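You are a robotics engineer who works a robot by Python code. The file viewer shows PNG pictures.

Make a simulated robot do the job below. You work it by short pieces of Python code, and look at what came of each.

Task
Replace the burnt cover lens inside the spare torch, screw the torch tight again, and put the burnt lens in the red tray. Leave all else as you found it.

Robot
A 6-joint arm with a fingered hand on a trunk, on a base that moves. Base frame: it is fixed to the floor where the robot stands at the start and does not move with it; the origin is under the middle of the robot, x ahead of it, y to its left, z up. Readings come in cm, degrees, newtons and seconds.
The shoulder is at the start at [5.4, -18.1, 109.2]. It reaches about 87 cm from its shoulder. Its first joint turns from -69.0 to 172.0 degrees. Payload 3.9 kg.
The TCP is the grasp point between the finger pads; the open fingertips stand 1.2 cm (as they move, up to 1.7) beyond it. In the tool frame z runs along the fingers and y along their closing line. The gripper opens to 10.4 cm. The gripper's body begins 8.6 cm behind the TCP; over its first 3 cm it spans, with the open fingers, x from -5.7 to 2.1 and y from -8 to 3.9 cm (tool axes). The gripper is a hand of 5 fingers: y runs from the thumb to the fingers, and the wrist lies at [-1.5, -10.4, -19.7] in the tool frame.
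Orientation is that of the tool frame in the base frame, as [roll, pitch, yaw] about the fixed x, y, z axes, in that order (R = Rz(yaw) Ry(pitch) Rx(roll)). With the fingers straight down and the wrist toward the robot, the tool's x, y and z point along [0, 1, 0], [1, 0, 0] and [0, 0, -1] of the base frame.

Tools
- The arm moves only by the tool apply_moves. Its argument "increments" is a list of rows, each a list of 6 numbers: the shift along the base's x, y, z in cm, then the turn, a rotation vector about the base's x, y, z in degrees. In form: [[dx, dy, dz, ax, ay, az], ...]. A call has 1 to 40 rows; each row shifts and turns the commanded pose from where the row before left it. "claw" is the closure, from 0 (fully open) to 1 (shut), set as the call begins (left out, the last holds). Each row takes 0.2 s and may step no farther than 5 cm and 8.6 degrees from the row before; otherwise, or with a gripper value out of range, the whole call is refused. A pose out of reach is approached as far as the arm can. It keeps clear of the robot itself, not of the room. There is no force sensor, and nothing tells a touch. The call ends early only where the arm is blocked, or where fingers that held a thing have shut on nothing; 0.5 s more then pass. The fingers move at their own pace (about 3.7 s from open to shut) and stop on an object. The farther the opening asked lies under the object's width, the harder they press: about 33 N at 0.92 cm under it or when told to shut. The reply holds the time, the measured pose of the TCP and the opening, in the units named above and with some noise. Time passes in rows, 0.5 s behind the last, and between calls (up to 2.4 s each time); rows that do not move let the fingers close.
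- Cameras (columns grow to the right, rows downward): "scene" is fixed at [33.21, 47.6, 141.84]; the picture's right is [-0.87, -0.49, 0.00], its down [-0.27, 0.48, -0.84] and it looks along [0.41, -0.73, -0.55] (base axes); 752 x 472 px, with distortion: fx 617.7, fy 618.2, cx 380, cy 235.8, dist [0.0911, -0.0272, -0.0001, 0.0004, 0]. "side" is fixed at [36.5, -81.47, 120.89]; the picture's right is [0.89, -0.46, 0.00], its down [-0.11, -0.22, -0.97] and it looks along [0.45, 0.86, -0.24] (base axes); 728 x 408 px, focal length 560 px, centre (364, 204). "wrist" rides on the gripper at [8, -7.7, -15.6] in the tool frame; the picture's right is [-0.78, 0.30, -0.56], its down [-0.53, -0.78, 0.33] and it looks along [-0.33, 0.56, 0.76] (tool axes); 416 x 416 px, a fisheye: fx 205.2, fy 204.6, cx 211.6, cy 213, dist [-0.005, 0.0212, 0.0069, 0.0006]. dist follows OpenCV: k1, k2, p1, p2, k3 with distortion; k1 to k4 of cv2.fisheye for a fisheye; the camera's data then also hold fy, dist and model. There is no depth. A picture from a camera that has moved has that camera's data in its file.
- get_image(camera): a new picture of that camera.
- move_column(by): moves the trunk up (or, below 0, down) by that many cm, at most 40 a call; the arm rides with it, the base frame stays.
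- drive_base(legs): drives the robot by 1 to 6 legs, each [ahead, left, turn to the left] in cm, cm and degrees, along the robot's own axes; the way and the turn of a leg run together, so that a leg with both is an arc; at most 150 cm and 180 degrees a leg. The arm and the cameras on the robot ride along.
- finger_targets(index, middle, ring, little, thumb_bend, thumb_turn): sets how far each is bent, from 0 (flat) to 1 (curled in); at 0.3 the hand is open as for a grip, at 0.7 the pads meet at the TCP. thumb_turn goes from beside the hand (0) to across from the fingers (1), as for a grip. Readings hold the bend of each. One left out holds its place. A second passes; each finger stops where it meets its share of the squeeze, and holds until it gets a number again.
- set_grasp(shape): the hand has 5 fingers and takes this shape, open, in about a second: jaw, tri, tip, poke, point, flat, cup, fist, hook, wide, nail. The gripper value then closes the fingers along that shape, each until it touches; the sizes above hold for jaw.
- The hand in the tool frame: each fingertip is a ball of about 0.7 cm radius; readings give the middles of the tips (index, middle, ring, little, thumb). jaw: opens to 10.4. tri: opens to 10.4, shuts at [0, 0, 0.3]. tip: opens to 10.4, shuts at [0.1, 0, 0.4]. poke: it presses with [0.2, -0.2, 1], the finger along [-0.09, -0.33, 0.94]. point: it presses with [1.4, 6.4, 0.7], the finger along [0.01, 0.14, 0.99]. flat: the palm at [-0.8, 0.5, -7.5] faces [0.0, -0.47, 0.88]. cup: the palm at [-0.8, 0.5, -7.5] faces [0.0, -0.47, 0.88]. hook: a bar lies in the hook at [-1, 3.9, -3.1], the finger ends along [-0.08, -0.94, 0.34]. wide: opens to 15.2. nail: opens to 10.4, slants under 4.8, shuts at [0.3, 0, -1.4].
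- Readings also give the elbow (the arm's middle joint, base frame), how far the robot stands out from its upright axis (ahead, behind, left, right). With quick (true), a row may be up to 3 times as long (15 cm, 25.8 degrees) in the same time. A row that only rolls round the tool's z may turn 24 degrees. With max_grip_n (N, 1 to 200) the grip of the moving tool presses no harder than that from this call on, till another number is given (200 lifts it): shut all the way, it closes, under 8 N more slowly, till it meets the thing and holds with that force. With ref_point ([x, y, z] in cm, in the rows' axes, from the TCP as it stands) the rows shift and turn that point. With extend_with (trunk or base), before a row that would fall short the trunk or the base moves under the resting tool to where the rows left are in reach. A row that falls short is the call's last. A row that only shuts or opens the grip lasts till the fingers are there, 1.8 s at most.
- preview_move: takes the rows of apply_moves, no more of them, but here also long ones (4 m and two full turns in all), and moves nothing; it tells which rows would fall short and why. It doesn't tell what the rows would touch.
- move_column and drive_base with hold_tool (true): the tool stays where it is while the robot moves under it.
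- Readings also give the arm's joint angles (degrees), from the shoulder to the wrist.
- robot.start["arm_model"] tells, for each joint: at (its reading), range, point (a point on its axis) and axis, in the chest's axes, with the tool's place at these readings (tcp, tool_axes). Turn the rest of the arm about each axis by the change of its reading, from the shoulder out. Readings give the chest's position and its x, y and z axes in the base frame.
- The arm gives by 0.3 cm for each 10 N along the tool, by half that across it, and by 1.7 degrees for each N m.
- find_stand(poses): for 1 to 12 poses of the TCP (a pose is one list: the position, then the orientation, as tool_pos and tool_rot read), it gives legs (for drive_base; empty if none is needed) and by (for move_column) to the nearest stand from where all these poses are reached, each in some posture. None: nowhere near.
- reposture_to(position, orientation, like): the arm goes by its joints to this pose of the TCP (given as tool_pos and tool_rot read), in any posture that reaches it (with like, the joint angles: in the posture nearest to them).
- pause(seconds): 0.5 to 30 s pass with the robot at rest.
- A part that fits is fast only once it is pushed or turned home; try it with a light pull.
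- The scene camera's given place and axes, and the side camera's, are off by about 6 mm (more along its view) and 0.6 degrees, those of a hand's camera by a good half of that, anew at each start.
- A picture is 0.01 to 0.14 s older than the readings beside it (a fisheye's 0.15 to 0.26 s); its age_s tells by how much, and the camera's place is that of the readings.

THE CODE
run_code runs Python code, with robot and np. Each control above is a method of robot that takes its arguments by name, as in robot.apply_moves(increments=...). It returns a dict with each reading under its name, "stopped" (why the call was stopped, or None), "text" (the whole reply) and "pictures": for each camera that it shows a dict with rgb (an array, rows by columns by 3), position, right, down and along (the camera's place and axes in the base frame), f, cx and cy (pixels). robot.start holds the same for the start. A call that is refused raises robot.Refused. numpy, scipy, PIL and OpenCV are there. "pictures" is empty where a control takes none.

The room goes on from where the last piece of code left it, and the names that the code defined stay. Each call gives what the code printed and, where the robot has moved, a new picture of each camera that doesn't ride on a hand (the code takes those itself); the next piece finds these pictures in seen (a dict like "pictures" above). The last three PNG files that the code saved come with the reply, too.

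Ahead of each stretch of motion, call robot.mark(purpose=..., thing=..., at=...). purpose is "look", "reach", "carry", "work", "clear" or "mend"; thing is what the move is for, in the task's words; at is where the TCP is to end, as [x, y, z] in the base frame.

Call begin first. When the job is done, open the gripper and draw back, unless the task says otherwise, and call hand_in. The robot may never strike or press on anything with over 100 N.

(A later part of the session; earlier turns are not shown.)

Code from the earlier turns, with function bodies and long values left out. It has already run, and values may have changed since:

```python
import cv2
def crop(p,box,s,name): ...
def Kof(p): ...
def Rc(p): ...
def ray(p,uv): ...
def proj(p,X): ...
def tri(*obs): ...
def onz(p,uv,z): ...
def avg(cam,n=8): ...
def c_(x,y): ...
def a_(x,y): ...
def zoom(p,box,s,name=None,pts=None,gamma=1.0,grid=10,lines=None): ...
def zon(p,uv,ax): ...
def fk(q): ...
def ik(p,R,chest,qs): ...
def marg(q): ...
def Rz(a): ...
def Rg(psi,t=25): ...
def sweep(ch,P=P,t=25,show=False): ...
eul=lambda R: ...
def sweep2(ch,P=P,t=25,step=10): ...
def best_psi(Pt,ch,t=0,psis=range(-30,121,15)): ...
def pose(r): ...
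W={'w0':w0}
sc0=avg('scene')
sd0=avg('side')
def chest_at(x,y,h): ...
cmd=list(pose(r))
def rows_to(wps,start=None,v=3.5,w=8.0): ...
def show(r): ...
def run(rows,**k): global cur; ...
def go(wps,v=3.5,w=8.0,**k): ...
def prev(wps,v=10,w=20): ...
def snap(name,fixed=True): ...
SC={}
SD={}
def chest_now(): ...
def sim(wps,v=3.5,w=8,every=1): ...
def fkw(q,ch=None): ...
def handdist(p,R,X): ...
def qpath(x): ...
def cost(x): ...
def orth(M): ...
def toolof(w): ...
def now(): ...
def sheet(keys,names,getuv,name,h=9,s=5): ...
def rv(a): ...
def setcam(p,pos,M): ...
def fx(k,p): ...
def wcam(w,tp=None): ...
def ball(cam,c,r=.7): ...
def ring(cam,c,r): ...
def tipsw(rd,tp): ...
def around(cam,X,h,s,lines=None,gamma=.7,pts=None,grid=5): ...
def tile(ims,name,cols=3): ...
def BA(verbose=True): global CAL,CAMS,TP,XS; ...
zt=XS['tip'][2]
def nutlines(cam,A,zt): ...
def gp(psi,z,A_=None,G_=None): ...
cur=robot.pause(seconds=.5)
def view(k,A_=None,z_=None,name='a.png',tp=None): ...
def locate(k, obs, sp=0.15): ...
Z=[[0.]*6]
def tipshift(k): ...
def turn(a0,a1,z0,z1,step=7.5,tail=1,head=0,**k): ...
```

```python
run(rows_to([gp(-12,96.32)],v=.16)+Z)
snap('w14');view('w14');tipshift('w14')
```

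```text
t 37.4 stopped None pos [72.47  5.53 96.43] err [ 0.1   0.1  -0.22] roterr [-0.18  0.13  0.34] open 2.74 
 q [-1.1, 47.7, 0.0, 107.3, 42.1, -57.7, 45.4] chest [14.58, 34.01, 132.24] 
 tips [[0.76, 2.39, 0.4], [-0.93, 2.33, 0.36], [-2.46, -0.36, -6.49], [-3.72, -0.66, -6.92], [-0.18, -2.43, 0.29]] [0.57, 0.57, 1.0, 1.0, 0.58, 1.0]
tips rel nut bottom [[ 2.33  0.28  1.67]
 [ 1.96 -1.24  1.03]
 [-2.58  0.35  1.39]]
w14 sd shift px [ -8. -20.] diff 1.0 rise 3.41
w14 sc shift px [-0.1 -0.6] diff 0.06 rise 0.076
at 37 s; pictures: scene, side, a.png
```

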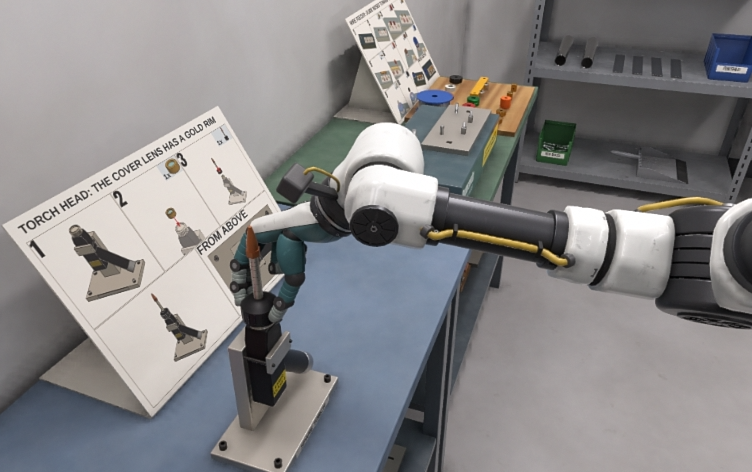

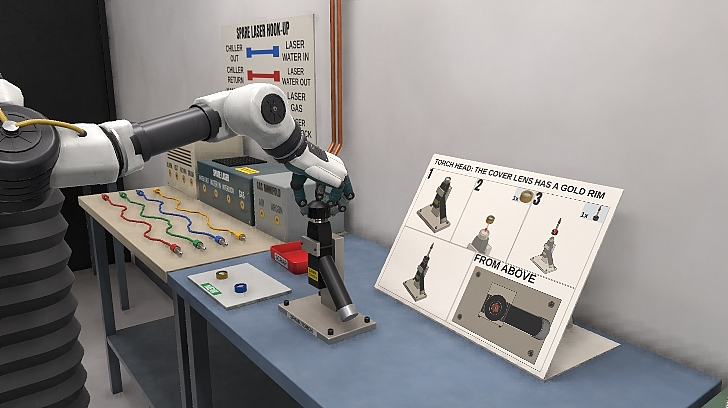

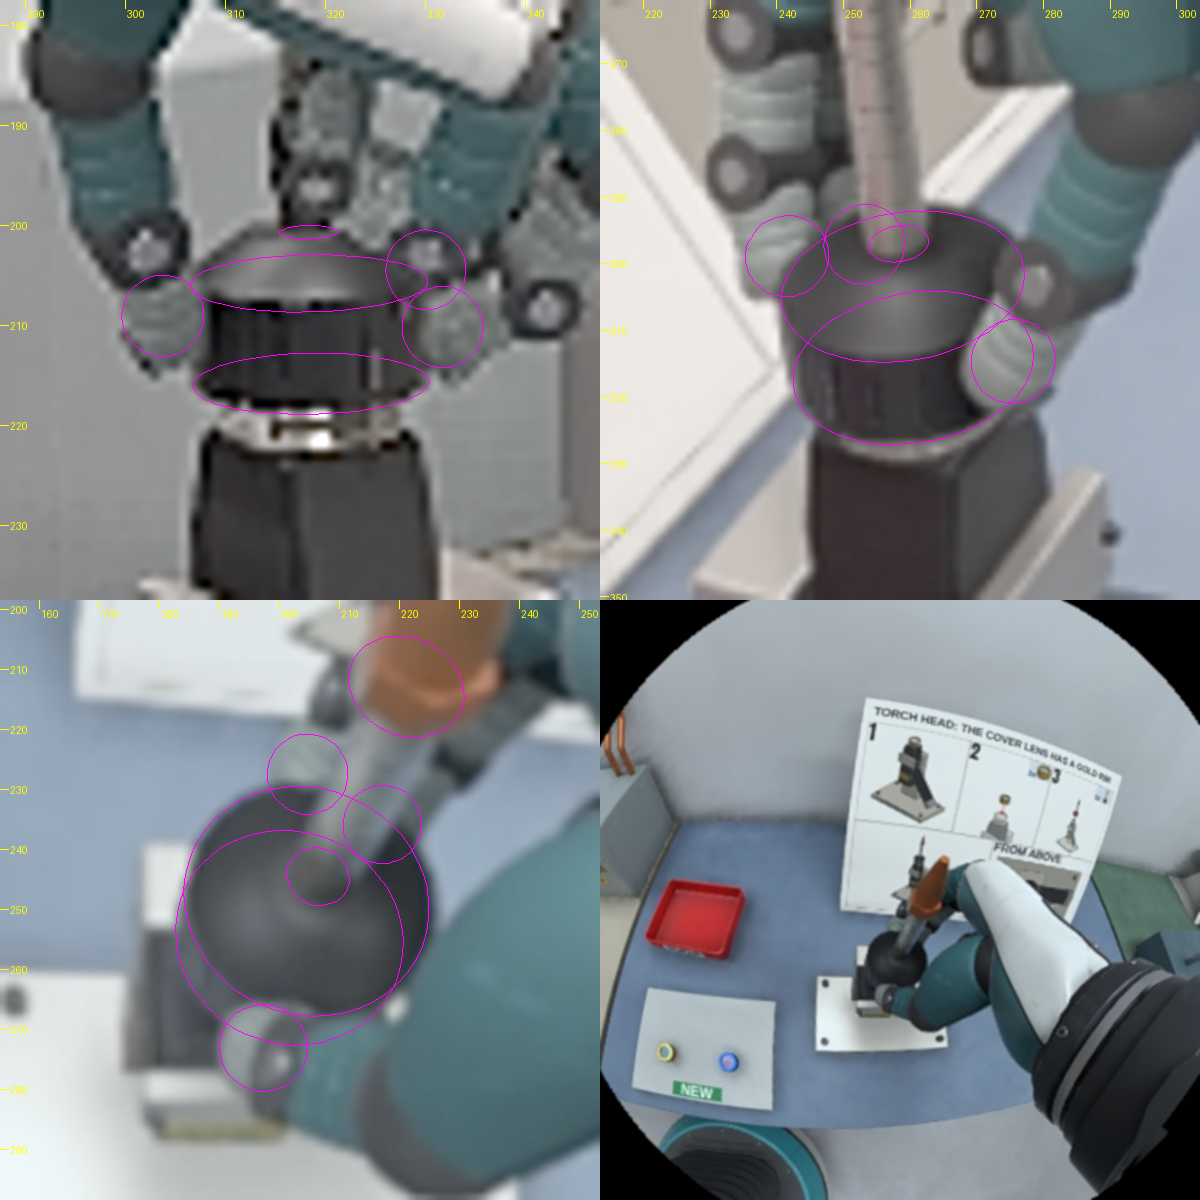

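```python
turn(-12,65,96.1,96.15,tail=2)
snap('w15');view('w15');tipshift('w15')
```

```text
t 40.3 stopped None pos [72.64  5.62 96.43] err [ 0.03  0.15 -0.05] roterr [ 0.33 -0.15  0.44] open 2.81 
 q [46.5, 34.6, 0.0, 49.4, 67.5, -107.0, -57.0] chest [14.61, 34.06, 132.25] 
 tips [[0.76, 2.39, 0.4], [-0.97, 2.36, 0.42], [-2.46, -0.36, -6.49], [-3.72, -0.66, -6.92], [-0.06, -2.43, 0.34]] [0.57, 0.58, 1.0, 1.0, 0.57, 1.0]
tips rel nut bottom [[ 0.43  2.39  1.55]
 [ 1.85  1.71  0.83]
 [-0.87 -2.31  1.24]]
w15 sd shift px [-0.2 -0.5] diff 0.11 rise 0.085
w15 sc shift px [ 0.2 -0.1] diff 0.04 rise 0.013
at 40 s; pictures: scene, side, a.png
```

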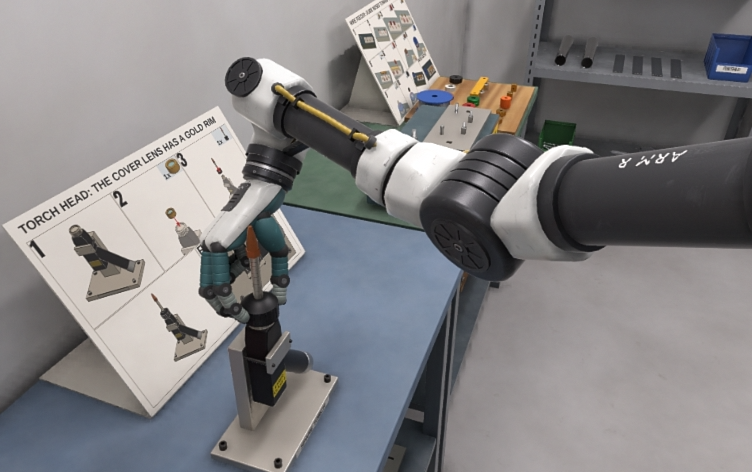

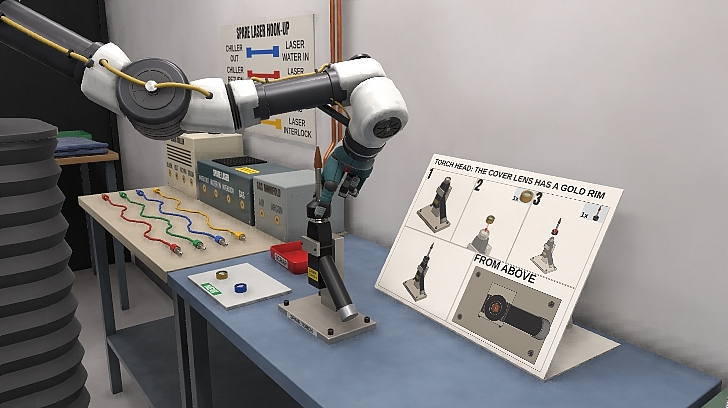

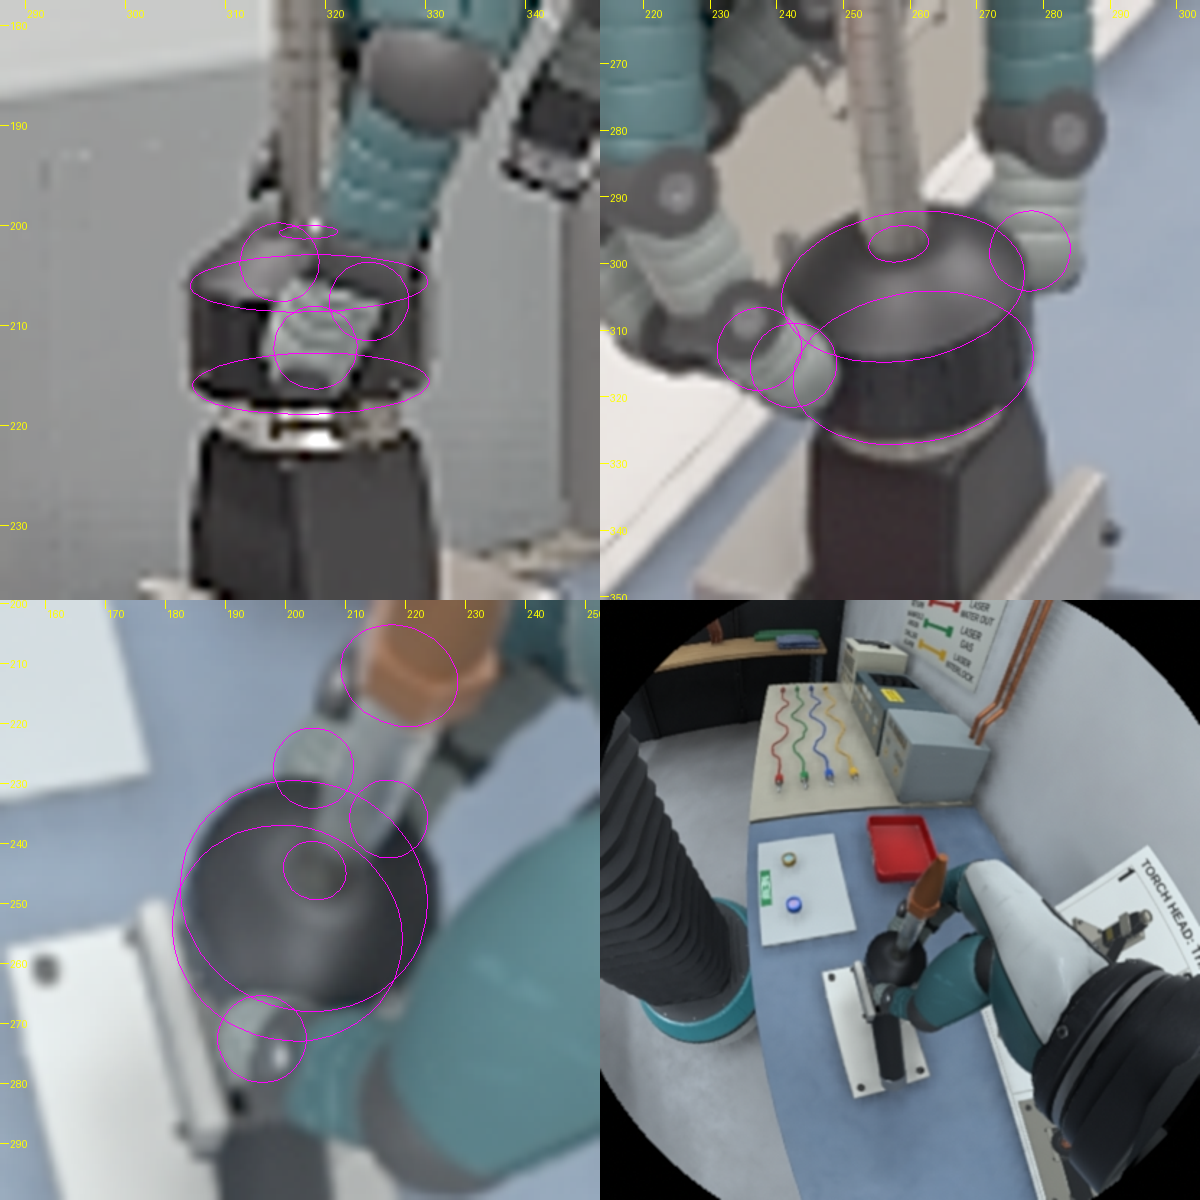

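```python
run(rows_to([gp(65,96.45)],v=.16)+Z)
snap('w16');view('w16');tipshift('w16')
```

```text
t 41.0 stopped None pos [72.64  5.64 96.45] err [ 0.03  0.17 -0.33] roterr [ 0.25 -0.11  0.58] open 2.83 
 q [46.2, 34.6, 0.0, 50.0, 67.6, -107.1, -56.5] chest [14.85, 34.1, 132.23] 
 tips [[0.76, 2.39, 0.4], [-0.97, 2.36, 0.42], [-2.46, -0.36, -6.49], [-3.72, -0.66, -6.92], [-0.06, -2.43, 0.34]] [0.57, 0.58, 1.0, 1.0, 0.57, 1.0]
tips rel nut bottom [[ 0.43  2.39  1.57]
 [ 1.85  1.72  0.85]
 [-0.87 -2.31  1.27]]
w16 sd shift px [-0.2 -0.6] diff 0.1 rise 0.102
w16 sc shift px [0.2 0. ] diff 0.04 rise -0.0
at 41 s; pictures: scene, side, a.png
```

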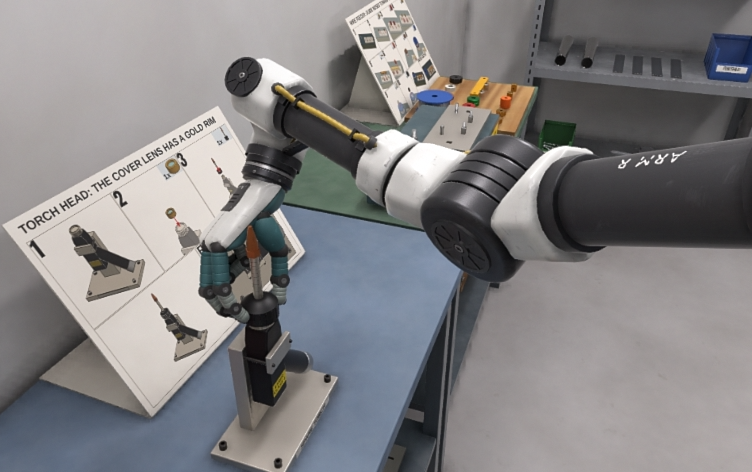

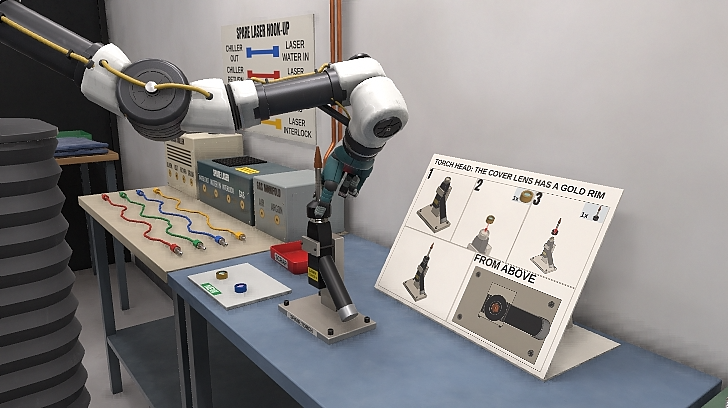

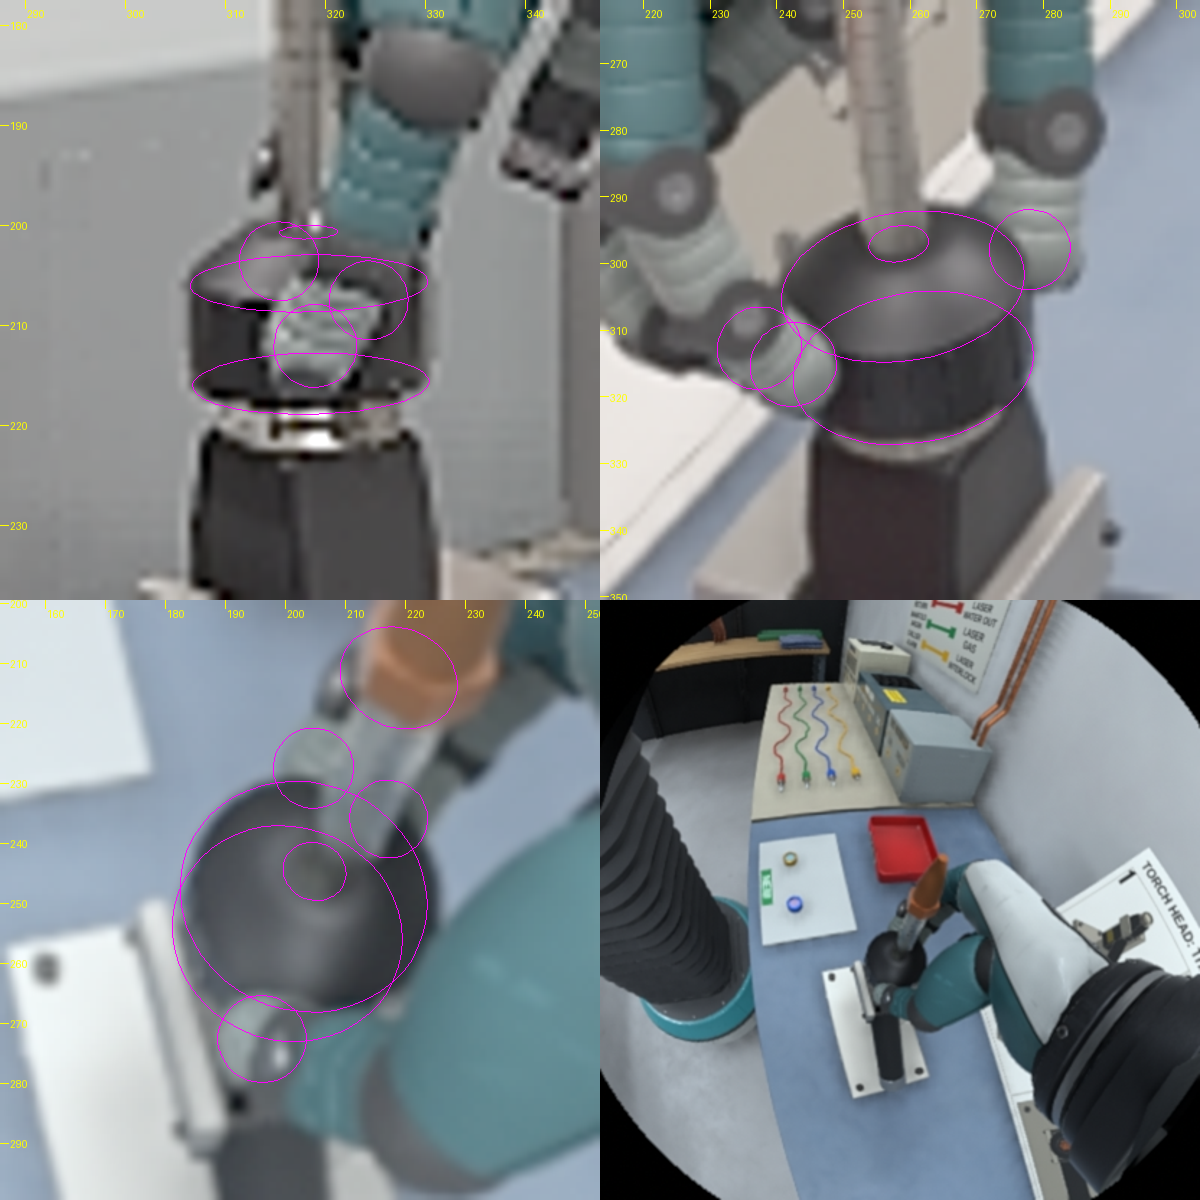

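```python
robot.mark(purpose='reach',thing='nozzle nut of the spare torch (next stroke)',at=[72.3,5.7,96.2])
run(rows_to([gp(65,96.05)])+Z*2,claw=.40)
assert cur['opening']>5
turn(65,-120,96.05,95.92,step=8.4,tail=2)
snap('w17');view('w17',z_=zt+.1)
```

```text
t 42.1 stopped None pos [72.68  5.48 96.48] err [0.07 0.01 0.1 ] roterr [0.04 0.09 0.3 ] open 6.21 
 q [47.2, 34.4, 0.0, 48.1, 66.8, -107.0, -57.4] chest [14.54, 34.19, 132.26] 
 tips [[0.86, 3.93, 0.34], [-0.79, 3.93, 0.39], [-2.55, -0.61, -5.98], [-3.78, -0.82, -6.57], [-0.08, -4.03, 0.18]] [0.45, 0.45, 0.98, 0.99, 0.48, 1.0]
t 47.5 stopped None pos [72.15  5.78 96.1 ] err [-0.19  0.04 -0.15] roterr [-0.02 -0.22  0.14] open 6.12 
 q [27.7, 4.1, 0.0, 77.7, -41.4, -109.3, 124.7] chest [14.47, 34.28, 132.22] 
 tips [[0.95, 3.8, 0.34], [-0.91, 3.74, 0.38], [-2.49, -0.76, -5.45], [-3.67, -0.9, -6.24], [0.08, -3.85, 0.33]] [0.46, 0.46, 0.95, 0.96, 0.48, 0.99]
tips rel nut bottom [[-1.38 -3.53  1.41]
 [-2.81 -2.64  0.61]
 [ 1.75  3.49  1.07]]
at 48 s; pictures: scene, side, a.png
```

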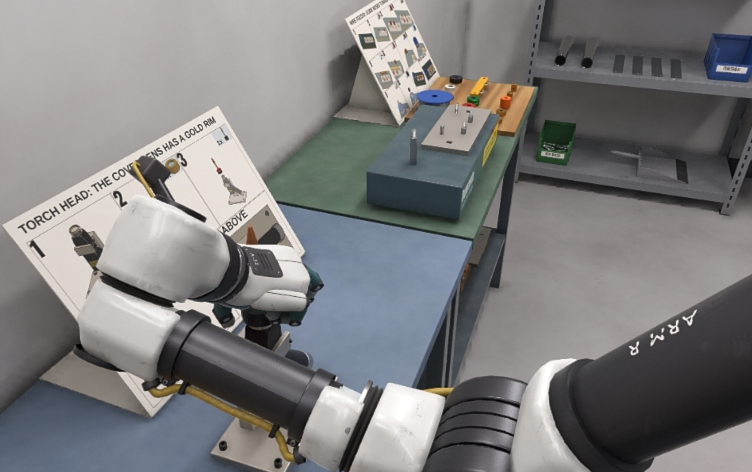

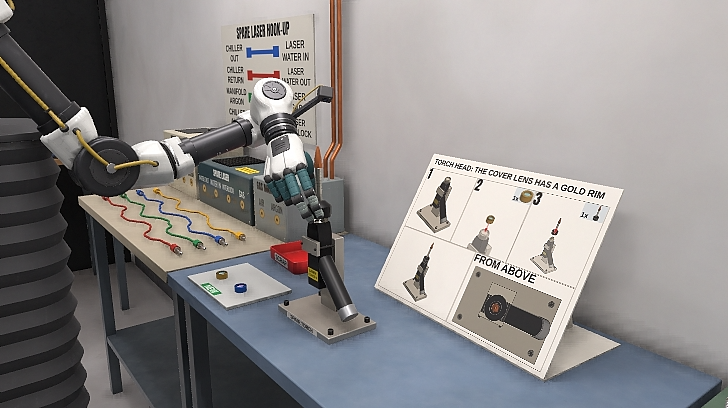

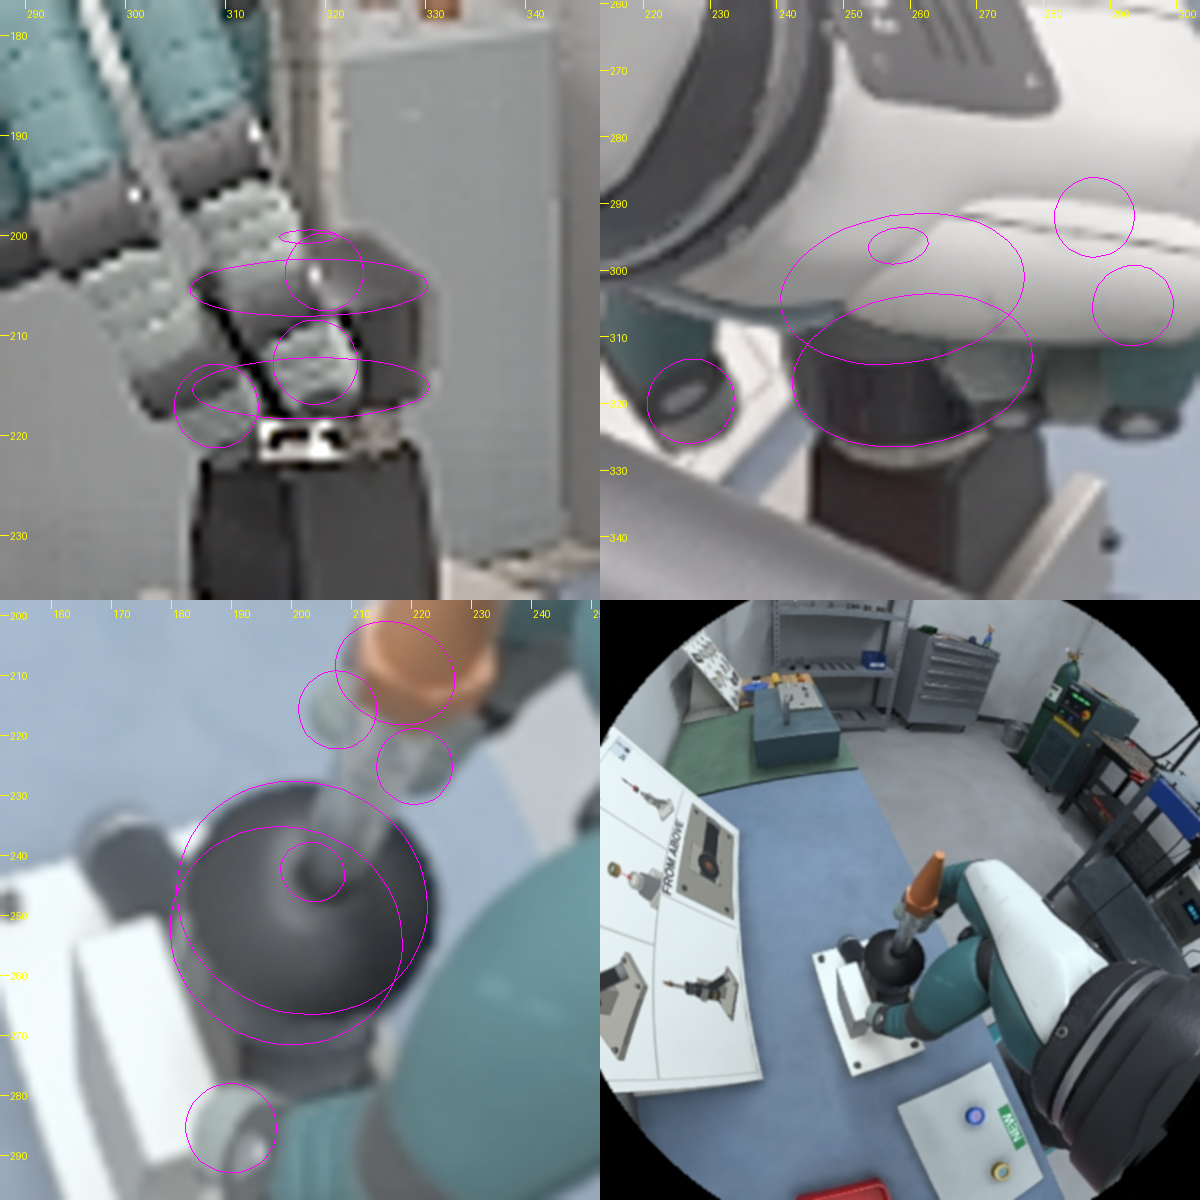

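```python
robot.mark(purpose='work',thing='nozzle nut of the spare torch (unscrew)',at=[72.6,5.5,96.7])
run(rows_to([gp(-120,95.97)])+Z*4,claw=1.0)
snap('w18')
turn(-120,62,95.97,96.25,tail=0)
run(rows_to([gp(62,96.55)],v=.16)+Z)
snap('w19');view('w19',z_=zt+.1);tipshift('w19')
tile([zoom(W[k],(180,165,255,280),5,gamma=.8) for k in('w7','w18','w19')],'b.png')
```

```text
t 50.4 stopped None pos [72.29  5.7  96.29] err [-0.05 -0.04 -0.01] roterr [-0.1  -0.17  0.2 ] open 2.86 
 q [27.7, 4.1, 0.0, 77.8, -41.6, -109.2, 124.6] chest [14.5, 34.29, 132.23] 
 tips [[0.81, 2.32, 0.36], [-1.0, 2.21, 0.43], [-2.51, -0.45, -6.52], [-3.66, -0.6, -7.11], [0.0, -2.47, 0.27]] [0.57, 0.59, 1.0, 1.0, 0.57, 1.0]
t 56.2 stopped None pos [72.75  5.5  96.29] err [ 0.15  0.04 -0.29] roterr [ 0.23 -0.35  0.24] open 2.74 
 q [43.4, 35.9, 0.0, 53.9, 70.2, -104.9, -52.6] chest [14.87, 34.01, 132.32] 
 tips [[0.91, 2.35, 0.44], [-1.0, 2.29, 0.35], [-2.46, -0.4, -6.43], [-3.77, -0.58, -7.09], [-0.11, -2.47, 0.18]] [0.56, 0.58, 1.0, 1.0, 0.58, 1.0]
t 56.9 stopped None pos [72.74  5.51 96.32] err [ 0.14  0.05 -0.56] roterr [ 0.15 -0.3   0.18] open 2.74 
 q [43.1, 36.0, 0.0, 54.5, 70.4, -104.9, -52.2] chest [14.92, 33.99, 132.31] 
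 tips [[0.82, 2.36, 0.38], [-1.0, 2.29, 0.35], [-2.46, -0.4, -6.43], [-3.77, -0.58, -7.09], [-0.11, -2.47, 0.18]] [0.56, 0.58, 1.0, 1.0, 0.58, 1.0]
tips rel nut bottom [[ 0.68  2.12  1.39]
 [ 2.13  1.27  0.68]
 [-0.75 -2.59  1.18]]
w19 sd shift px [-0.1 -0.8] diff 0.12 rise 0.136
w19 sc shift px [ 0.2 -0.6] diff 0.03 rise 0.076
at 57 s; pictures: scene, side, a.png, b.png
```

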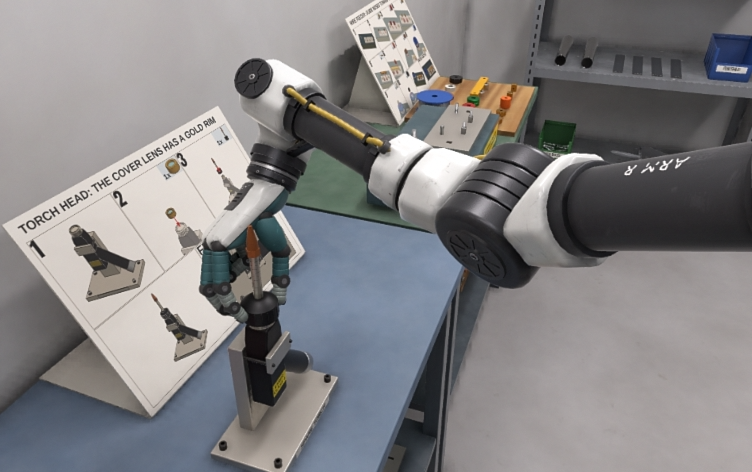

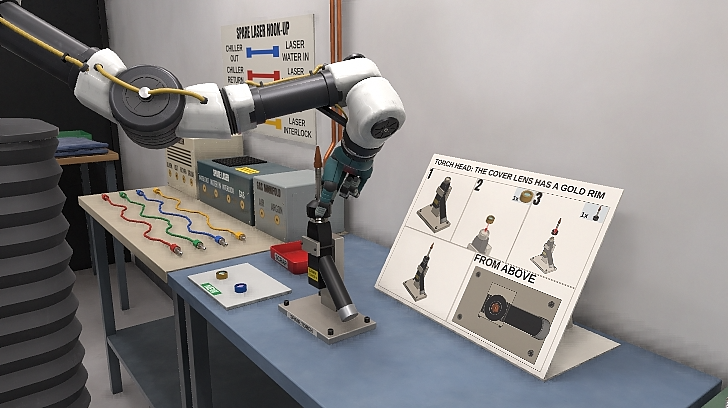

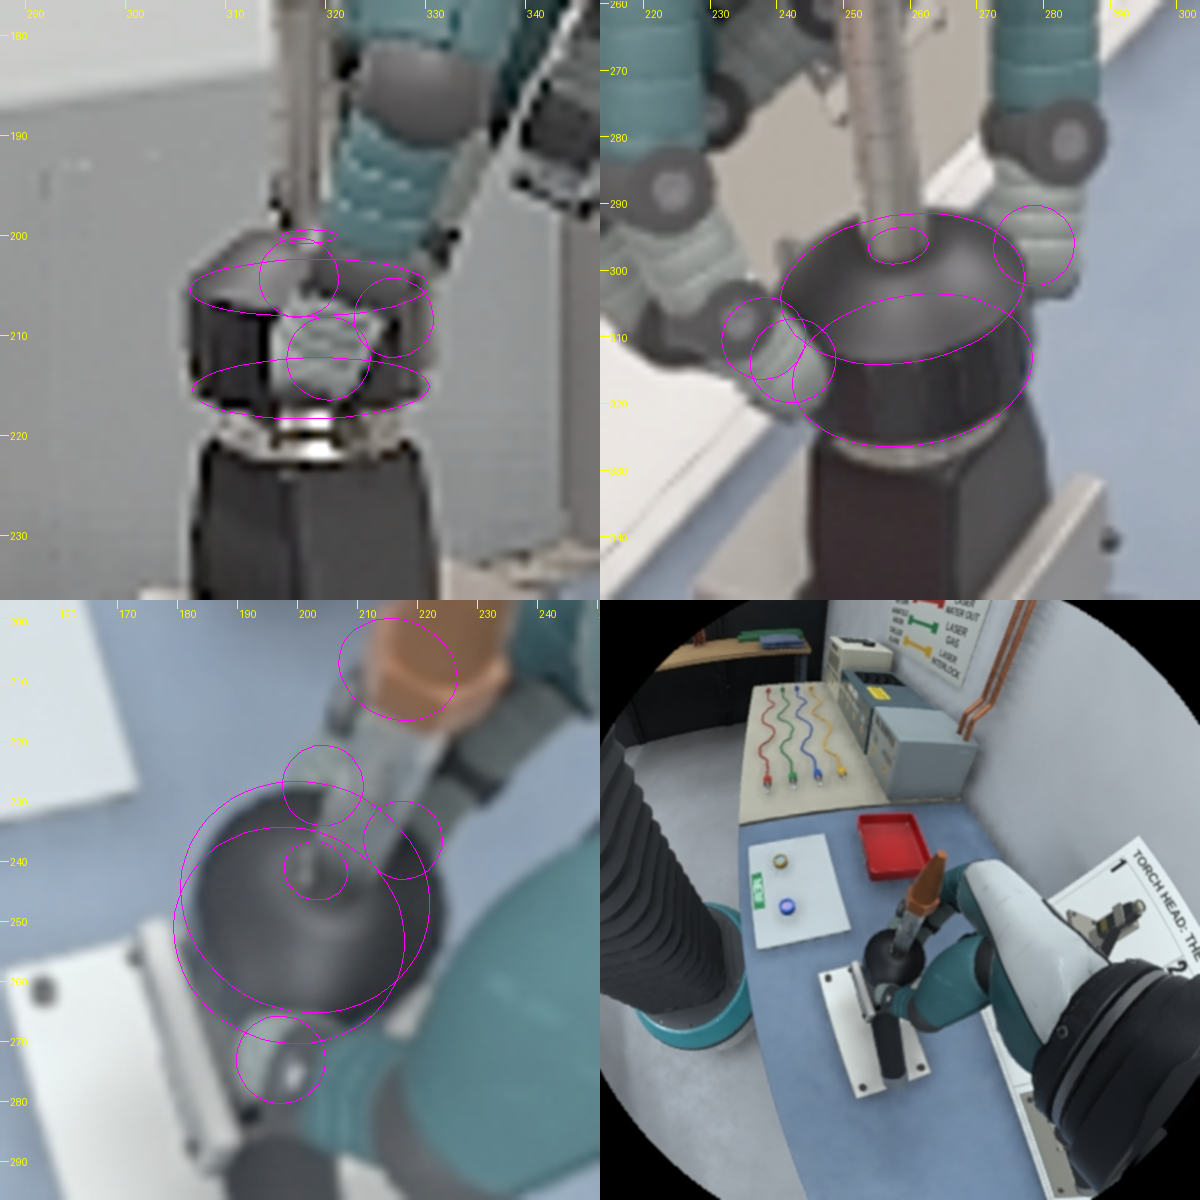

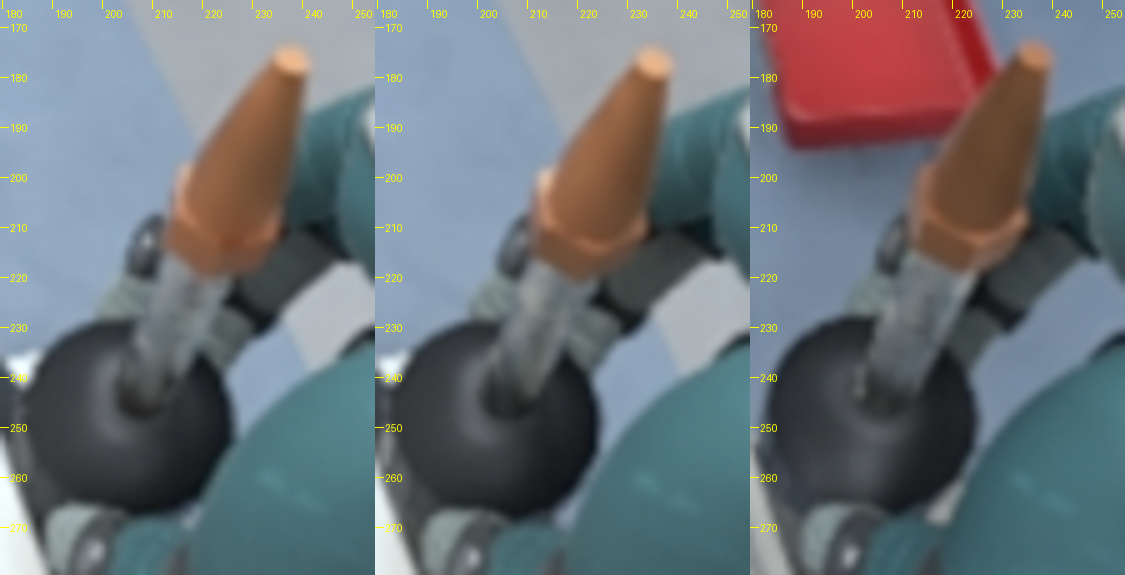

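```python
def back_and_grip(a0,z0,z1,a1=-120):
    robot.mark(purpose='reach',thing='nozzle nut of the spare torch (next stroke)',at=[float(x) for x in gp(a1,z1)[0]])
    run(rows_to([gp(a0,z0)])+Z*2,claw=.40)
    assert cur['opening']>5
    turn(a0,a1,z0,z1,step=8.4,tail=0)
    assert cur['stopped'] is None and np.linalg.norm(pose(cur)[0]-cmd[0])<.4
back_and_grip(62,96.1,96.05)
robot.mark(purpose='work',thing='nozzle nut of the spare torch (unscrew)',at=[72.6,5.5,96.7])
run(Z*3,claw=1.0)
snap('w20')
turn(-120,62,96.05,96.2,tail=0)
run(rows_to([gp(62,96.5)],v=.16)+Z)
snap('w21');view('w21',z_=zt+.2);tipshift('w21')
tile([zoom(W[k],(180,165,255,280),5,gamma=.8) for k in('w7','w20','w21')],'b.png')
```

```text
t 58.0 stopped None pos [72.51  5.51 96.18] err [-0.09  0.05 -0.25] roterr [0.3  0.18 0.32] open 6.3 
 q [43.8, 35.7, 0.0, 52.9, 69.8, -105.0, -53.0] chest [14.52, 34.19, 132.32] 
 tips [[0.89, 3.88, 0.38], [-1.01, 3.98, 0.37], [-2.49, -0.74, -5.82], [-3.59, -0.88, -6.45], [0.06, -4.03, 0.24]] [0.45, 0.45, 0.97, 0.98, 0.47, 1.0]
t 63.0 stopped None pos [72.16  5.78 96.44] err [-0.18  0.04  0.06] roterr [ 0.03 -0.13  0.24] open 6.15 
 q [27.7, 4.1, 0.0, 78.2, -41.6, -109.5, 124.2] chest [14.55, 34.35, 132.24] 
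 tips [[0.93, 3.83, 0.42], [-0.79, 3.91, 0.37], [-2.51, -0.78, -5.53], [-3.67, -0.77, -6.15], [0.03, -3.95, 0.36]] [0.46, 0.46, 0.95, 0.96, 0.47, 1.0]
t 65.4 stopped None pos [72.16  5.83 96.39] err [-0.18  0.09  0.01] roterr [0.05 0.09 0.5 ] open 3.29 
 q [27.6, 4.1, 0.0, 78.3, -41.4, -109.5, 124.0] chest [14.54, 34.37, 132.23] 
 tips [[0.86, 2.39, 0.38], [-0.97, 2.25, 0.34], [-2.47, -0.73, -6.28], [-3.55, -0.72, -6.81], [0.07, -2.5, 0.3]] [0.57, 0.59, 1.0, 1.0, 0.56, 1.0]
t 71.2 stopped None pos [72.71  5.47 96.51] err [ 0.11  0.01 -0.02] roterr [ 0.01 -0.57  0.28] open 2.99 
 q [43.1, 36.1, 0.0, 54.8, 70.4, -104.8, -52.2] chest [14.75, 34.01, 132.25] 
 tips [[0.76, 2.5, 0.36], [-1.03, 2.32, 0.45], [-2.45, -0.43, -6.59], [-3.66, -0.5, -6.99], [-0.19, -2.26, 0.14]] [0.56, 0.58, 1.0, 1.0, 0.58, 1.0]
t 72.0 stopped None pos [72.71  5.47 96.53] err [ 0.11  0.01 -0.3 ] roterr [-0.03 -0.44  0.22] open 2.89 
 q [42.7, 36.2, 0.0, 55.5, 70.7, -104.9, -51.7] chest [14.79, 33.98, 132.3] 
 tips [[0.76, 2.5, 0.36], [-1.03, 2.32, 0.45], [-2.45, -0.43, -6.59], [-3.66, -0.5, -6.99], [-0.19, -2.26, 0.14]] [0.56, 0.58, 1.0, 1.0, 0.58, 1.0]
tips rel nut bottom [[ 0.67  2.32  1.46]
 [ 2.01  1.41  0.66]
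 [-0.7  -2.34  1.27]]
w21 sd shift px [-0.2 -1. ] diff 0.12 rise 0.17
w21 sc shift px [ 0.2 -1.1] diff 0.04 rise 0.14
at 72 s; pictures: scene, side, a.png, b.png
```

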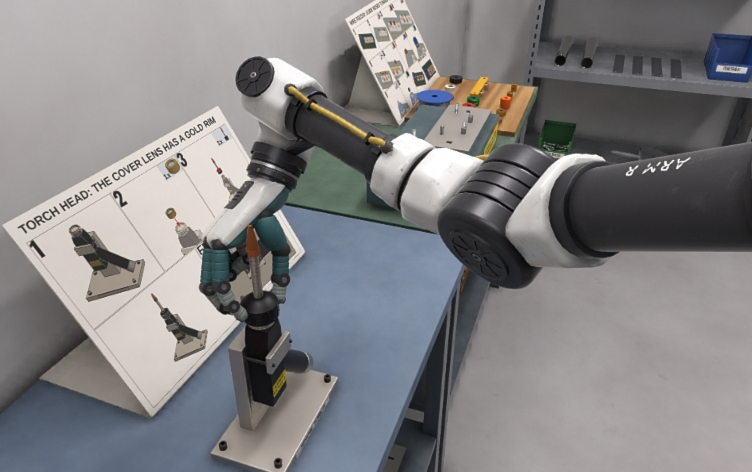

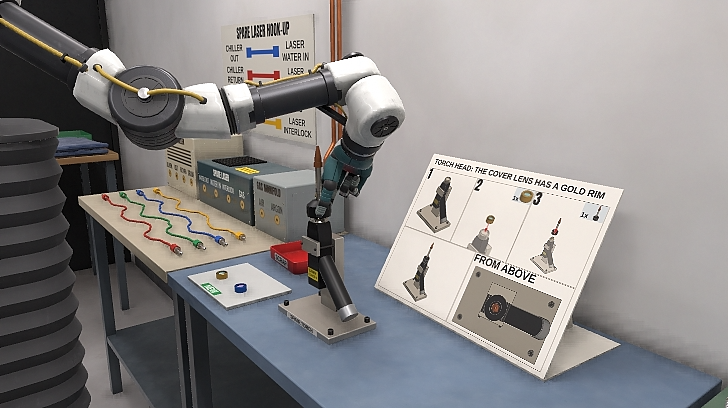

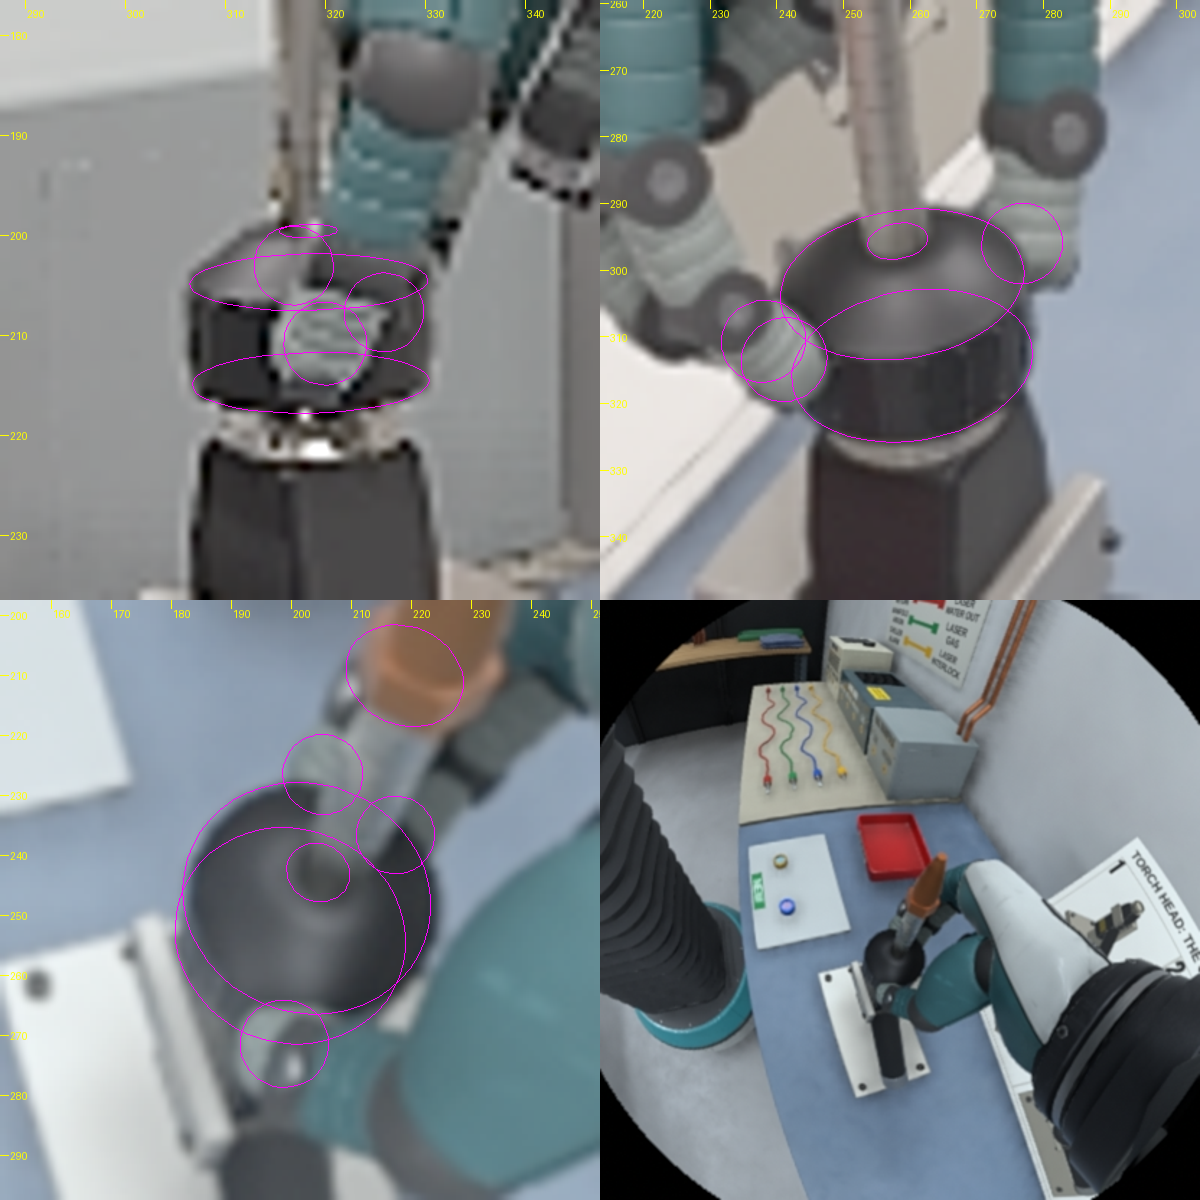

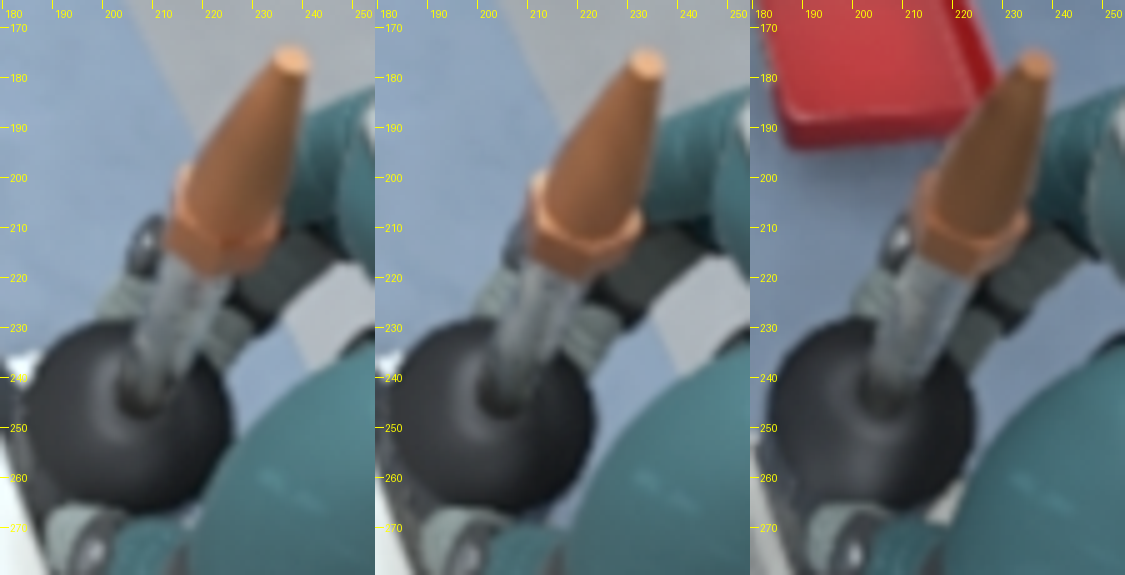

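```python
cmd[0]=cmd[0]+np.array([-.1,.05,0])
back_and_grip(62,96.15,96.1)
robot.mark(purpose='work',thing='nozzle nut of the spare torch (unscrew)',at=[72.6,5.5,96.8])
run(Z*3,claw=1.0)
snap('w22')
turn(-120,62,96.1,96.25,tail=0)
run(rows_to([gp(62,96.55)],v=.16)+Z)
snap('w23');view('w23',z_=zt+.25);tipshift('w23')
tile([zoom(W[k],(180,165,255,280),5,gamma=.8) for k in('w7','w22','w23')],'b.png')
```

```text
t 73.1 stopped None pos [72.51  5.55 96.55] err [-0.09  0.09  0.07] roterr [ 0.24 -0.13  0.28] open 6.36 
 q [43.8, 35.7, 0.0, 53.3, 69.8, -105.1, -52.8] chest [14.53, 34.12, 132.12] 
 tips [[0.95, 4.0, 0.35], [-0.87, 3.91, 0.36], [-2.51, -0.74, -5.92], [-3.69, -0.78, -6.46], [0.01, -4.05, 0.23]] [0.45, 0.45, 0.98, 0.99, 0.47, 1.0]
t 78.3 stopped None pos [72.24  5.65 96.64] err [-0.1  -0.09  0.21] roterr [ 0.11 -0.18  0.18] open 6.19 
 q [27.9, 4.3, 0.0, 78.2, -41.5, -109.6, 124.0] chest [14.48, 34.27, 132.19] 
 tips [[0.88, 3.8, 0.35], [-0.9, 3.86, 0.44], [-2.49, -0.76, -5.59], [-3.65, -0.82, -6.27], [0.01, -4.05, 0.23]] [0.46, 0.46, 0.95, 0.96, 0.47, 1.0]
t 80.6 stopped None pos [72.28  5.65 96.64] err [-0.06 -0.09  0.21] roterr [ 0.08 -0.05  0.54] open 2.92 
 q [28.0, 4.3, 0.0, 78.1, -41.3, -109.5, 123.9] chest [14.44, 34.28, 132.19] 
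 tips [[0.97, 2.26, 0.37], [-0.95, 2.16, 0.41], [-2.55, -0.6, -6.42], [-3.67, -0.61, -6.98], [-0.13, -2.56, 0.32]] [0.57, 0.59, 1.0, 1.0, 0.58, 1.0]
t 86.2 stopped None pos [72.8   5.58 96.58] err [ 0.2   0.12 -0.  ] roterr [ 0.29 -0.04  0.08] open 2.85 
 q [43.4, 36.0, 0.0, 54.3, 70.5, -105.0, -52.1] chest [14.7, 34.1, 132.28] 
 tips [[0.69, 2.4, 0.3], [-0.9, 2.28, 0.4], [-2.48, -0.49, -6.64], [-3.7, -0.53, -6.99], [-0.07, -2.5, 0.29]] [0.57, 0.58, 1.0, 1.0, 0.55, 1.0]
t 87.0 stopped None pos [72.66  5.54 96.57] err [ 0.06  0.08 -0.31] roterr [ 0.08 -0.04  0.16] open 2.81 
 q [43.1, 36.0, 0.0, 55.0, 70.5, -105.2, -51.6] chest [14.72, 34.07, 132.27] 
 tips [[0.69, 2.46, 0.5], [-0.9, 2.28, 0.4], [-2.48, -0.49, -6.64], [-3.7, -0.53, -6.99], [-0.01, -2.49, 0.18]] [0.57, 0.58, 1.0, 1.0, 0.58, 1.0]
tips rel nut bottom [[ 0.59  2.46  1.36]
 [ 1.82  1.6   0.8 ]
 [-1.05 -2.28  1.36]]
w23 sd shift px [-0.2 -1.5] diff 0.12 rise 0.256
w23 sc shift px [ 0.1 -1.5] diff 0.04 rise 0.19
at 87 s; pictures: scene, side, a.png, b.png
```

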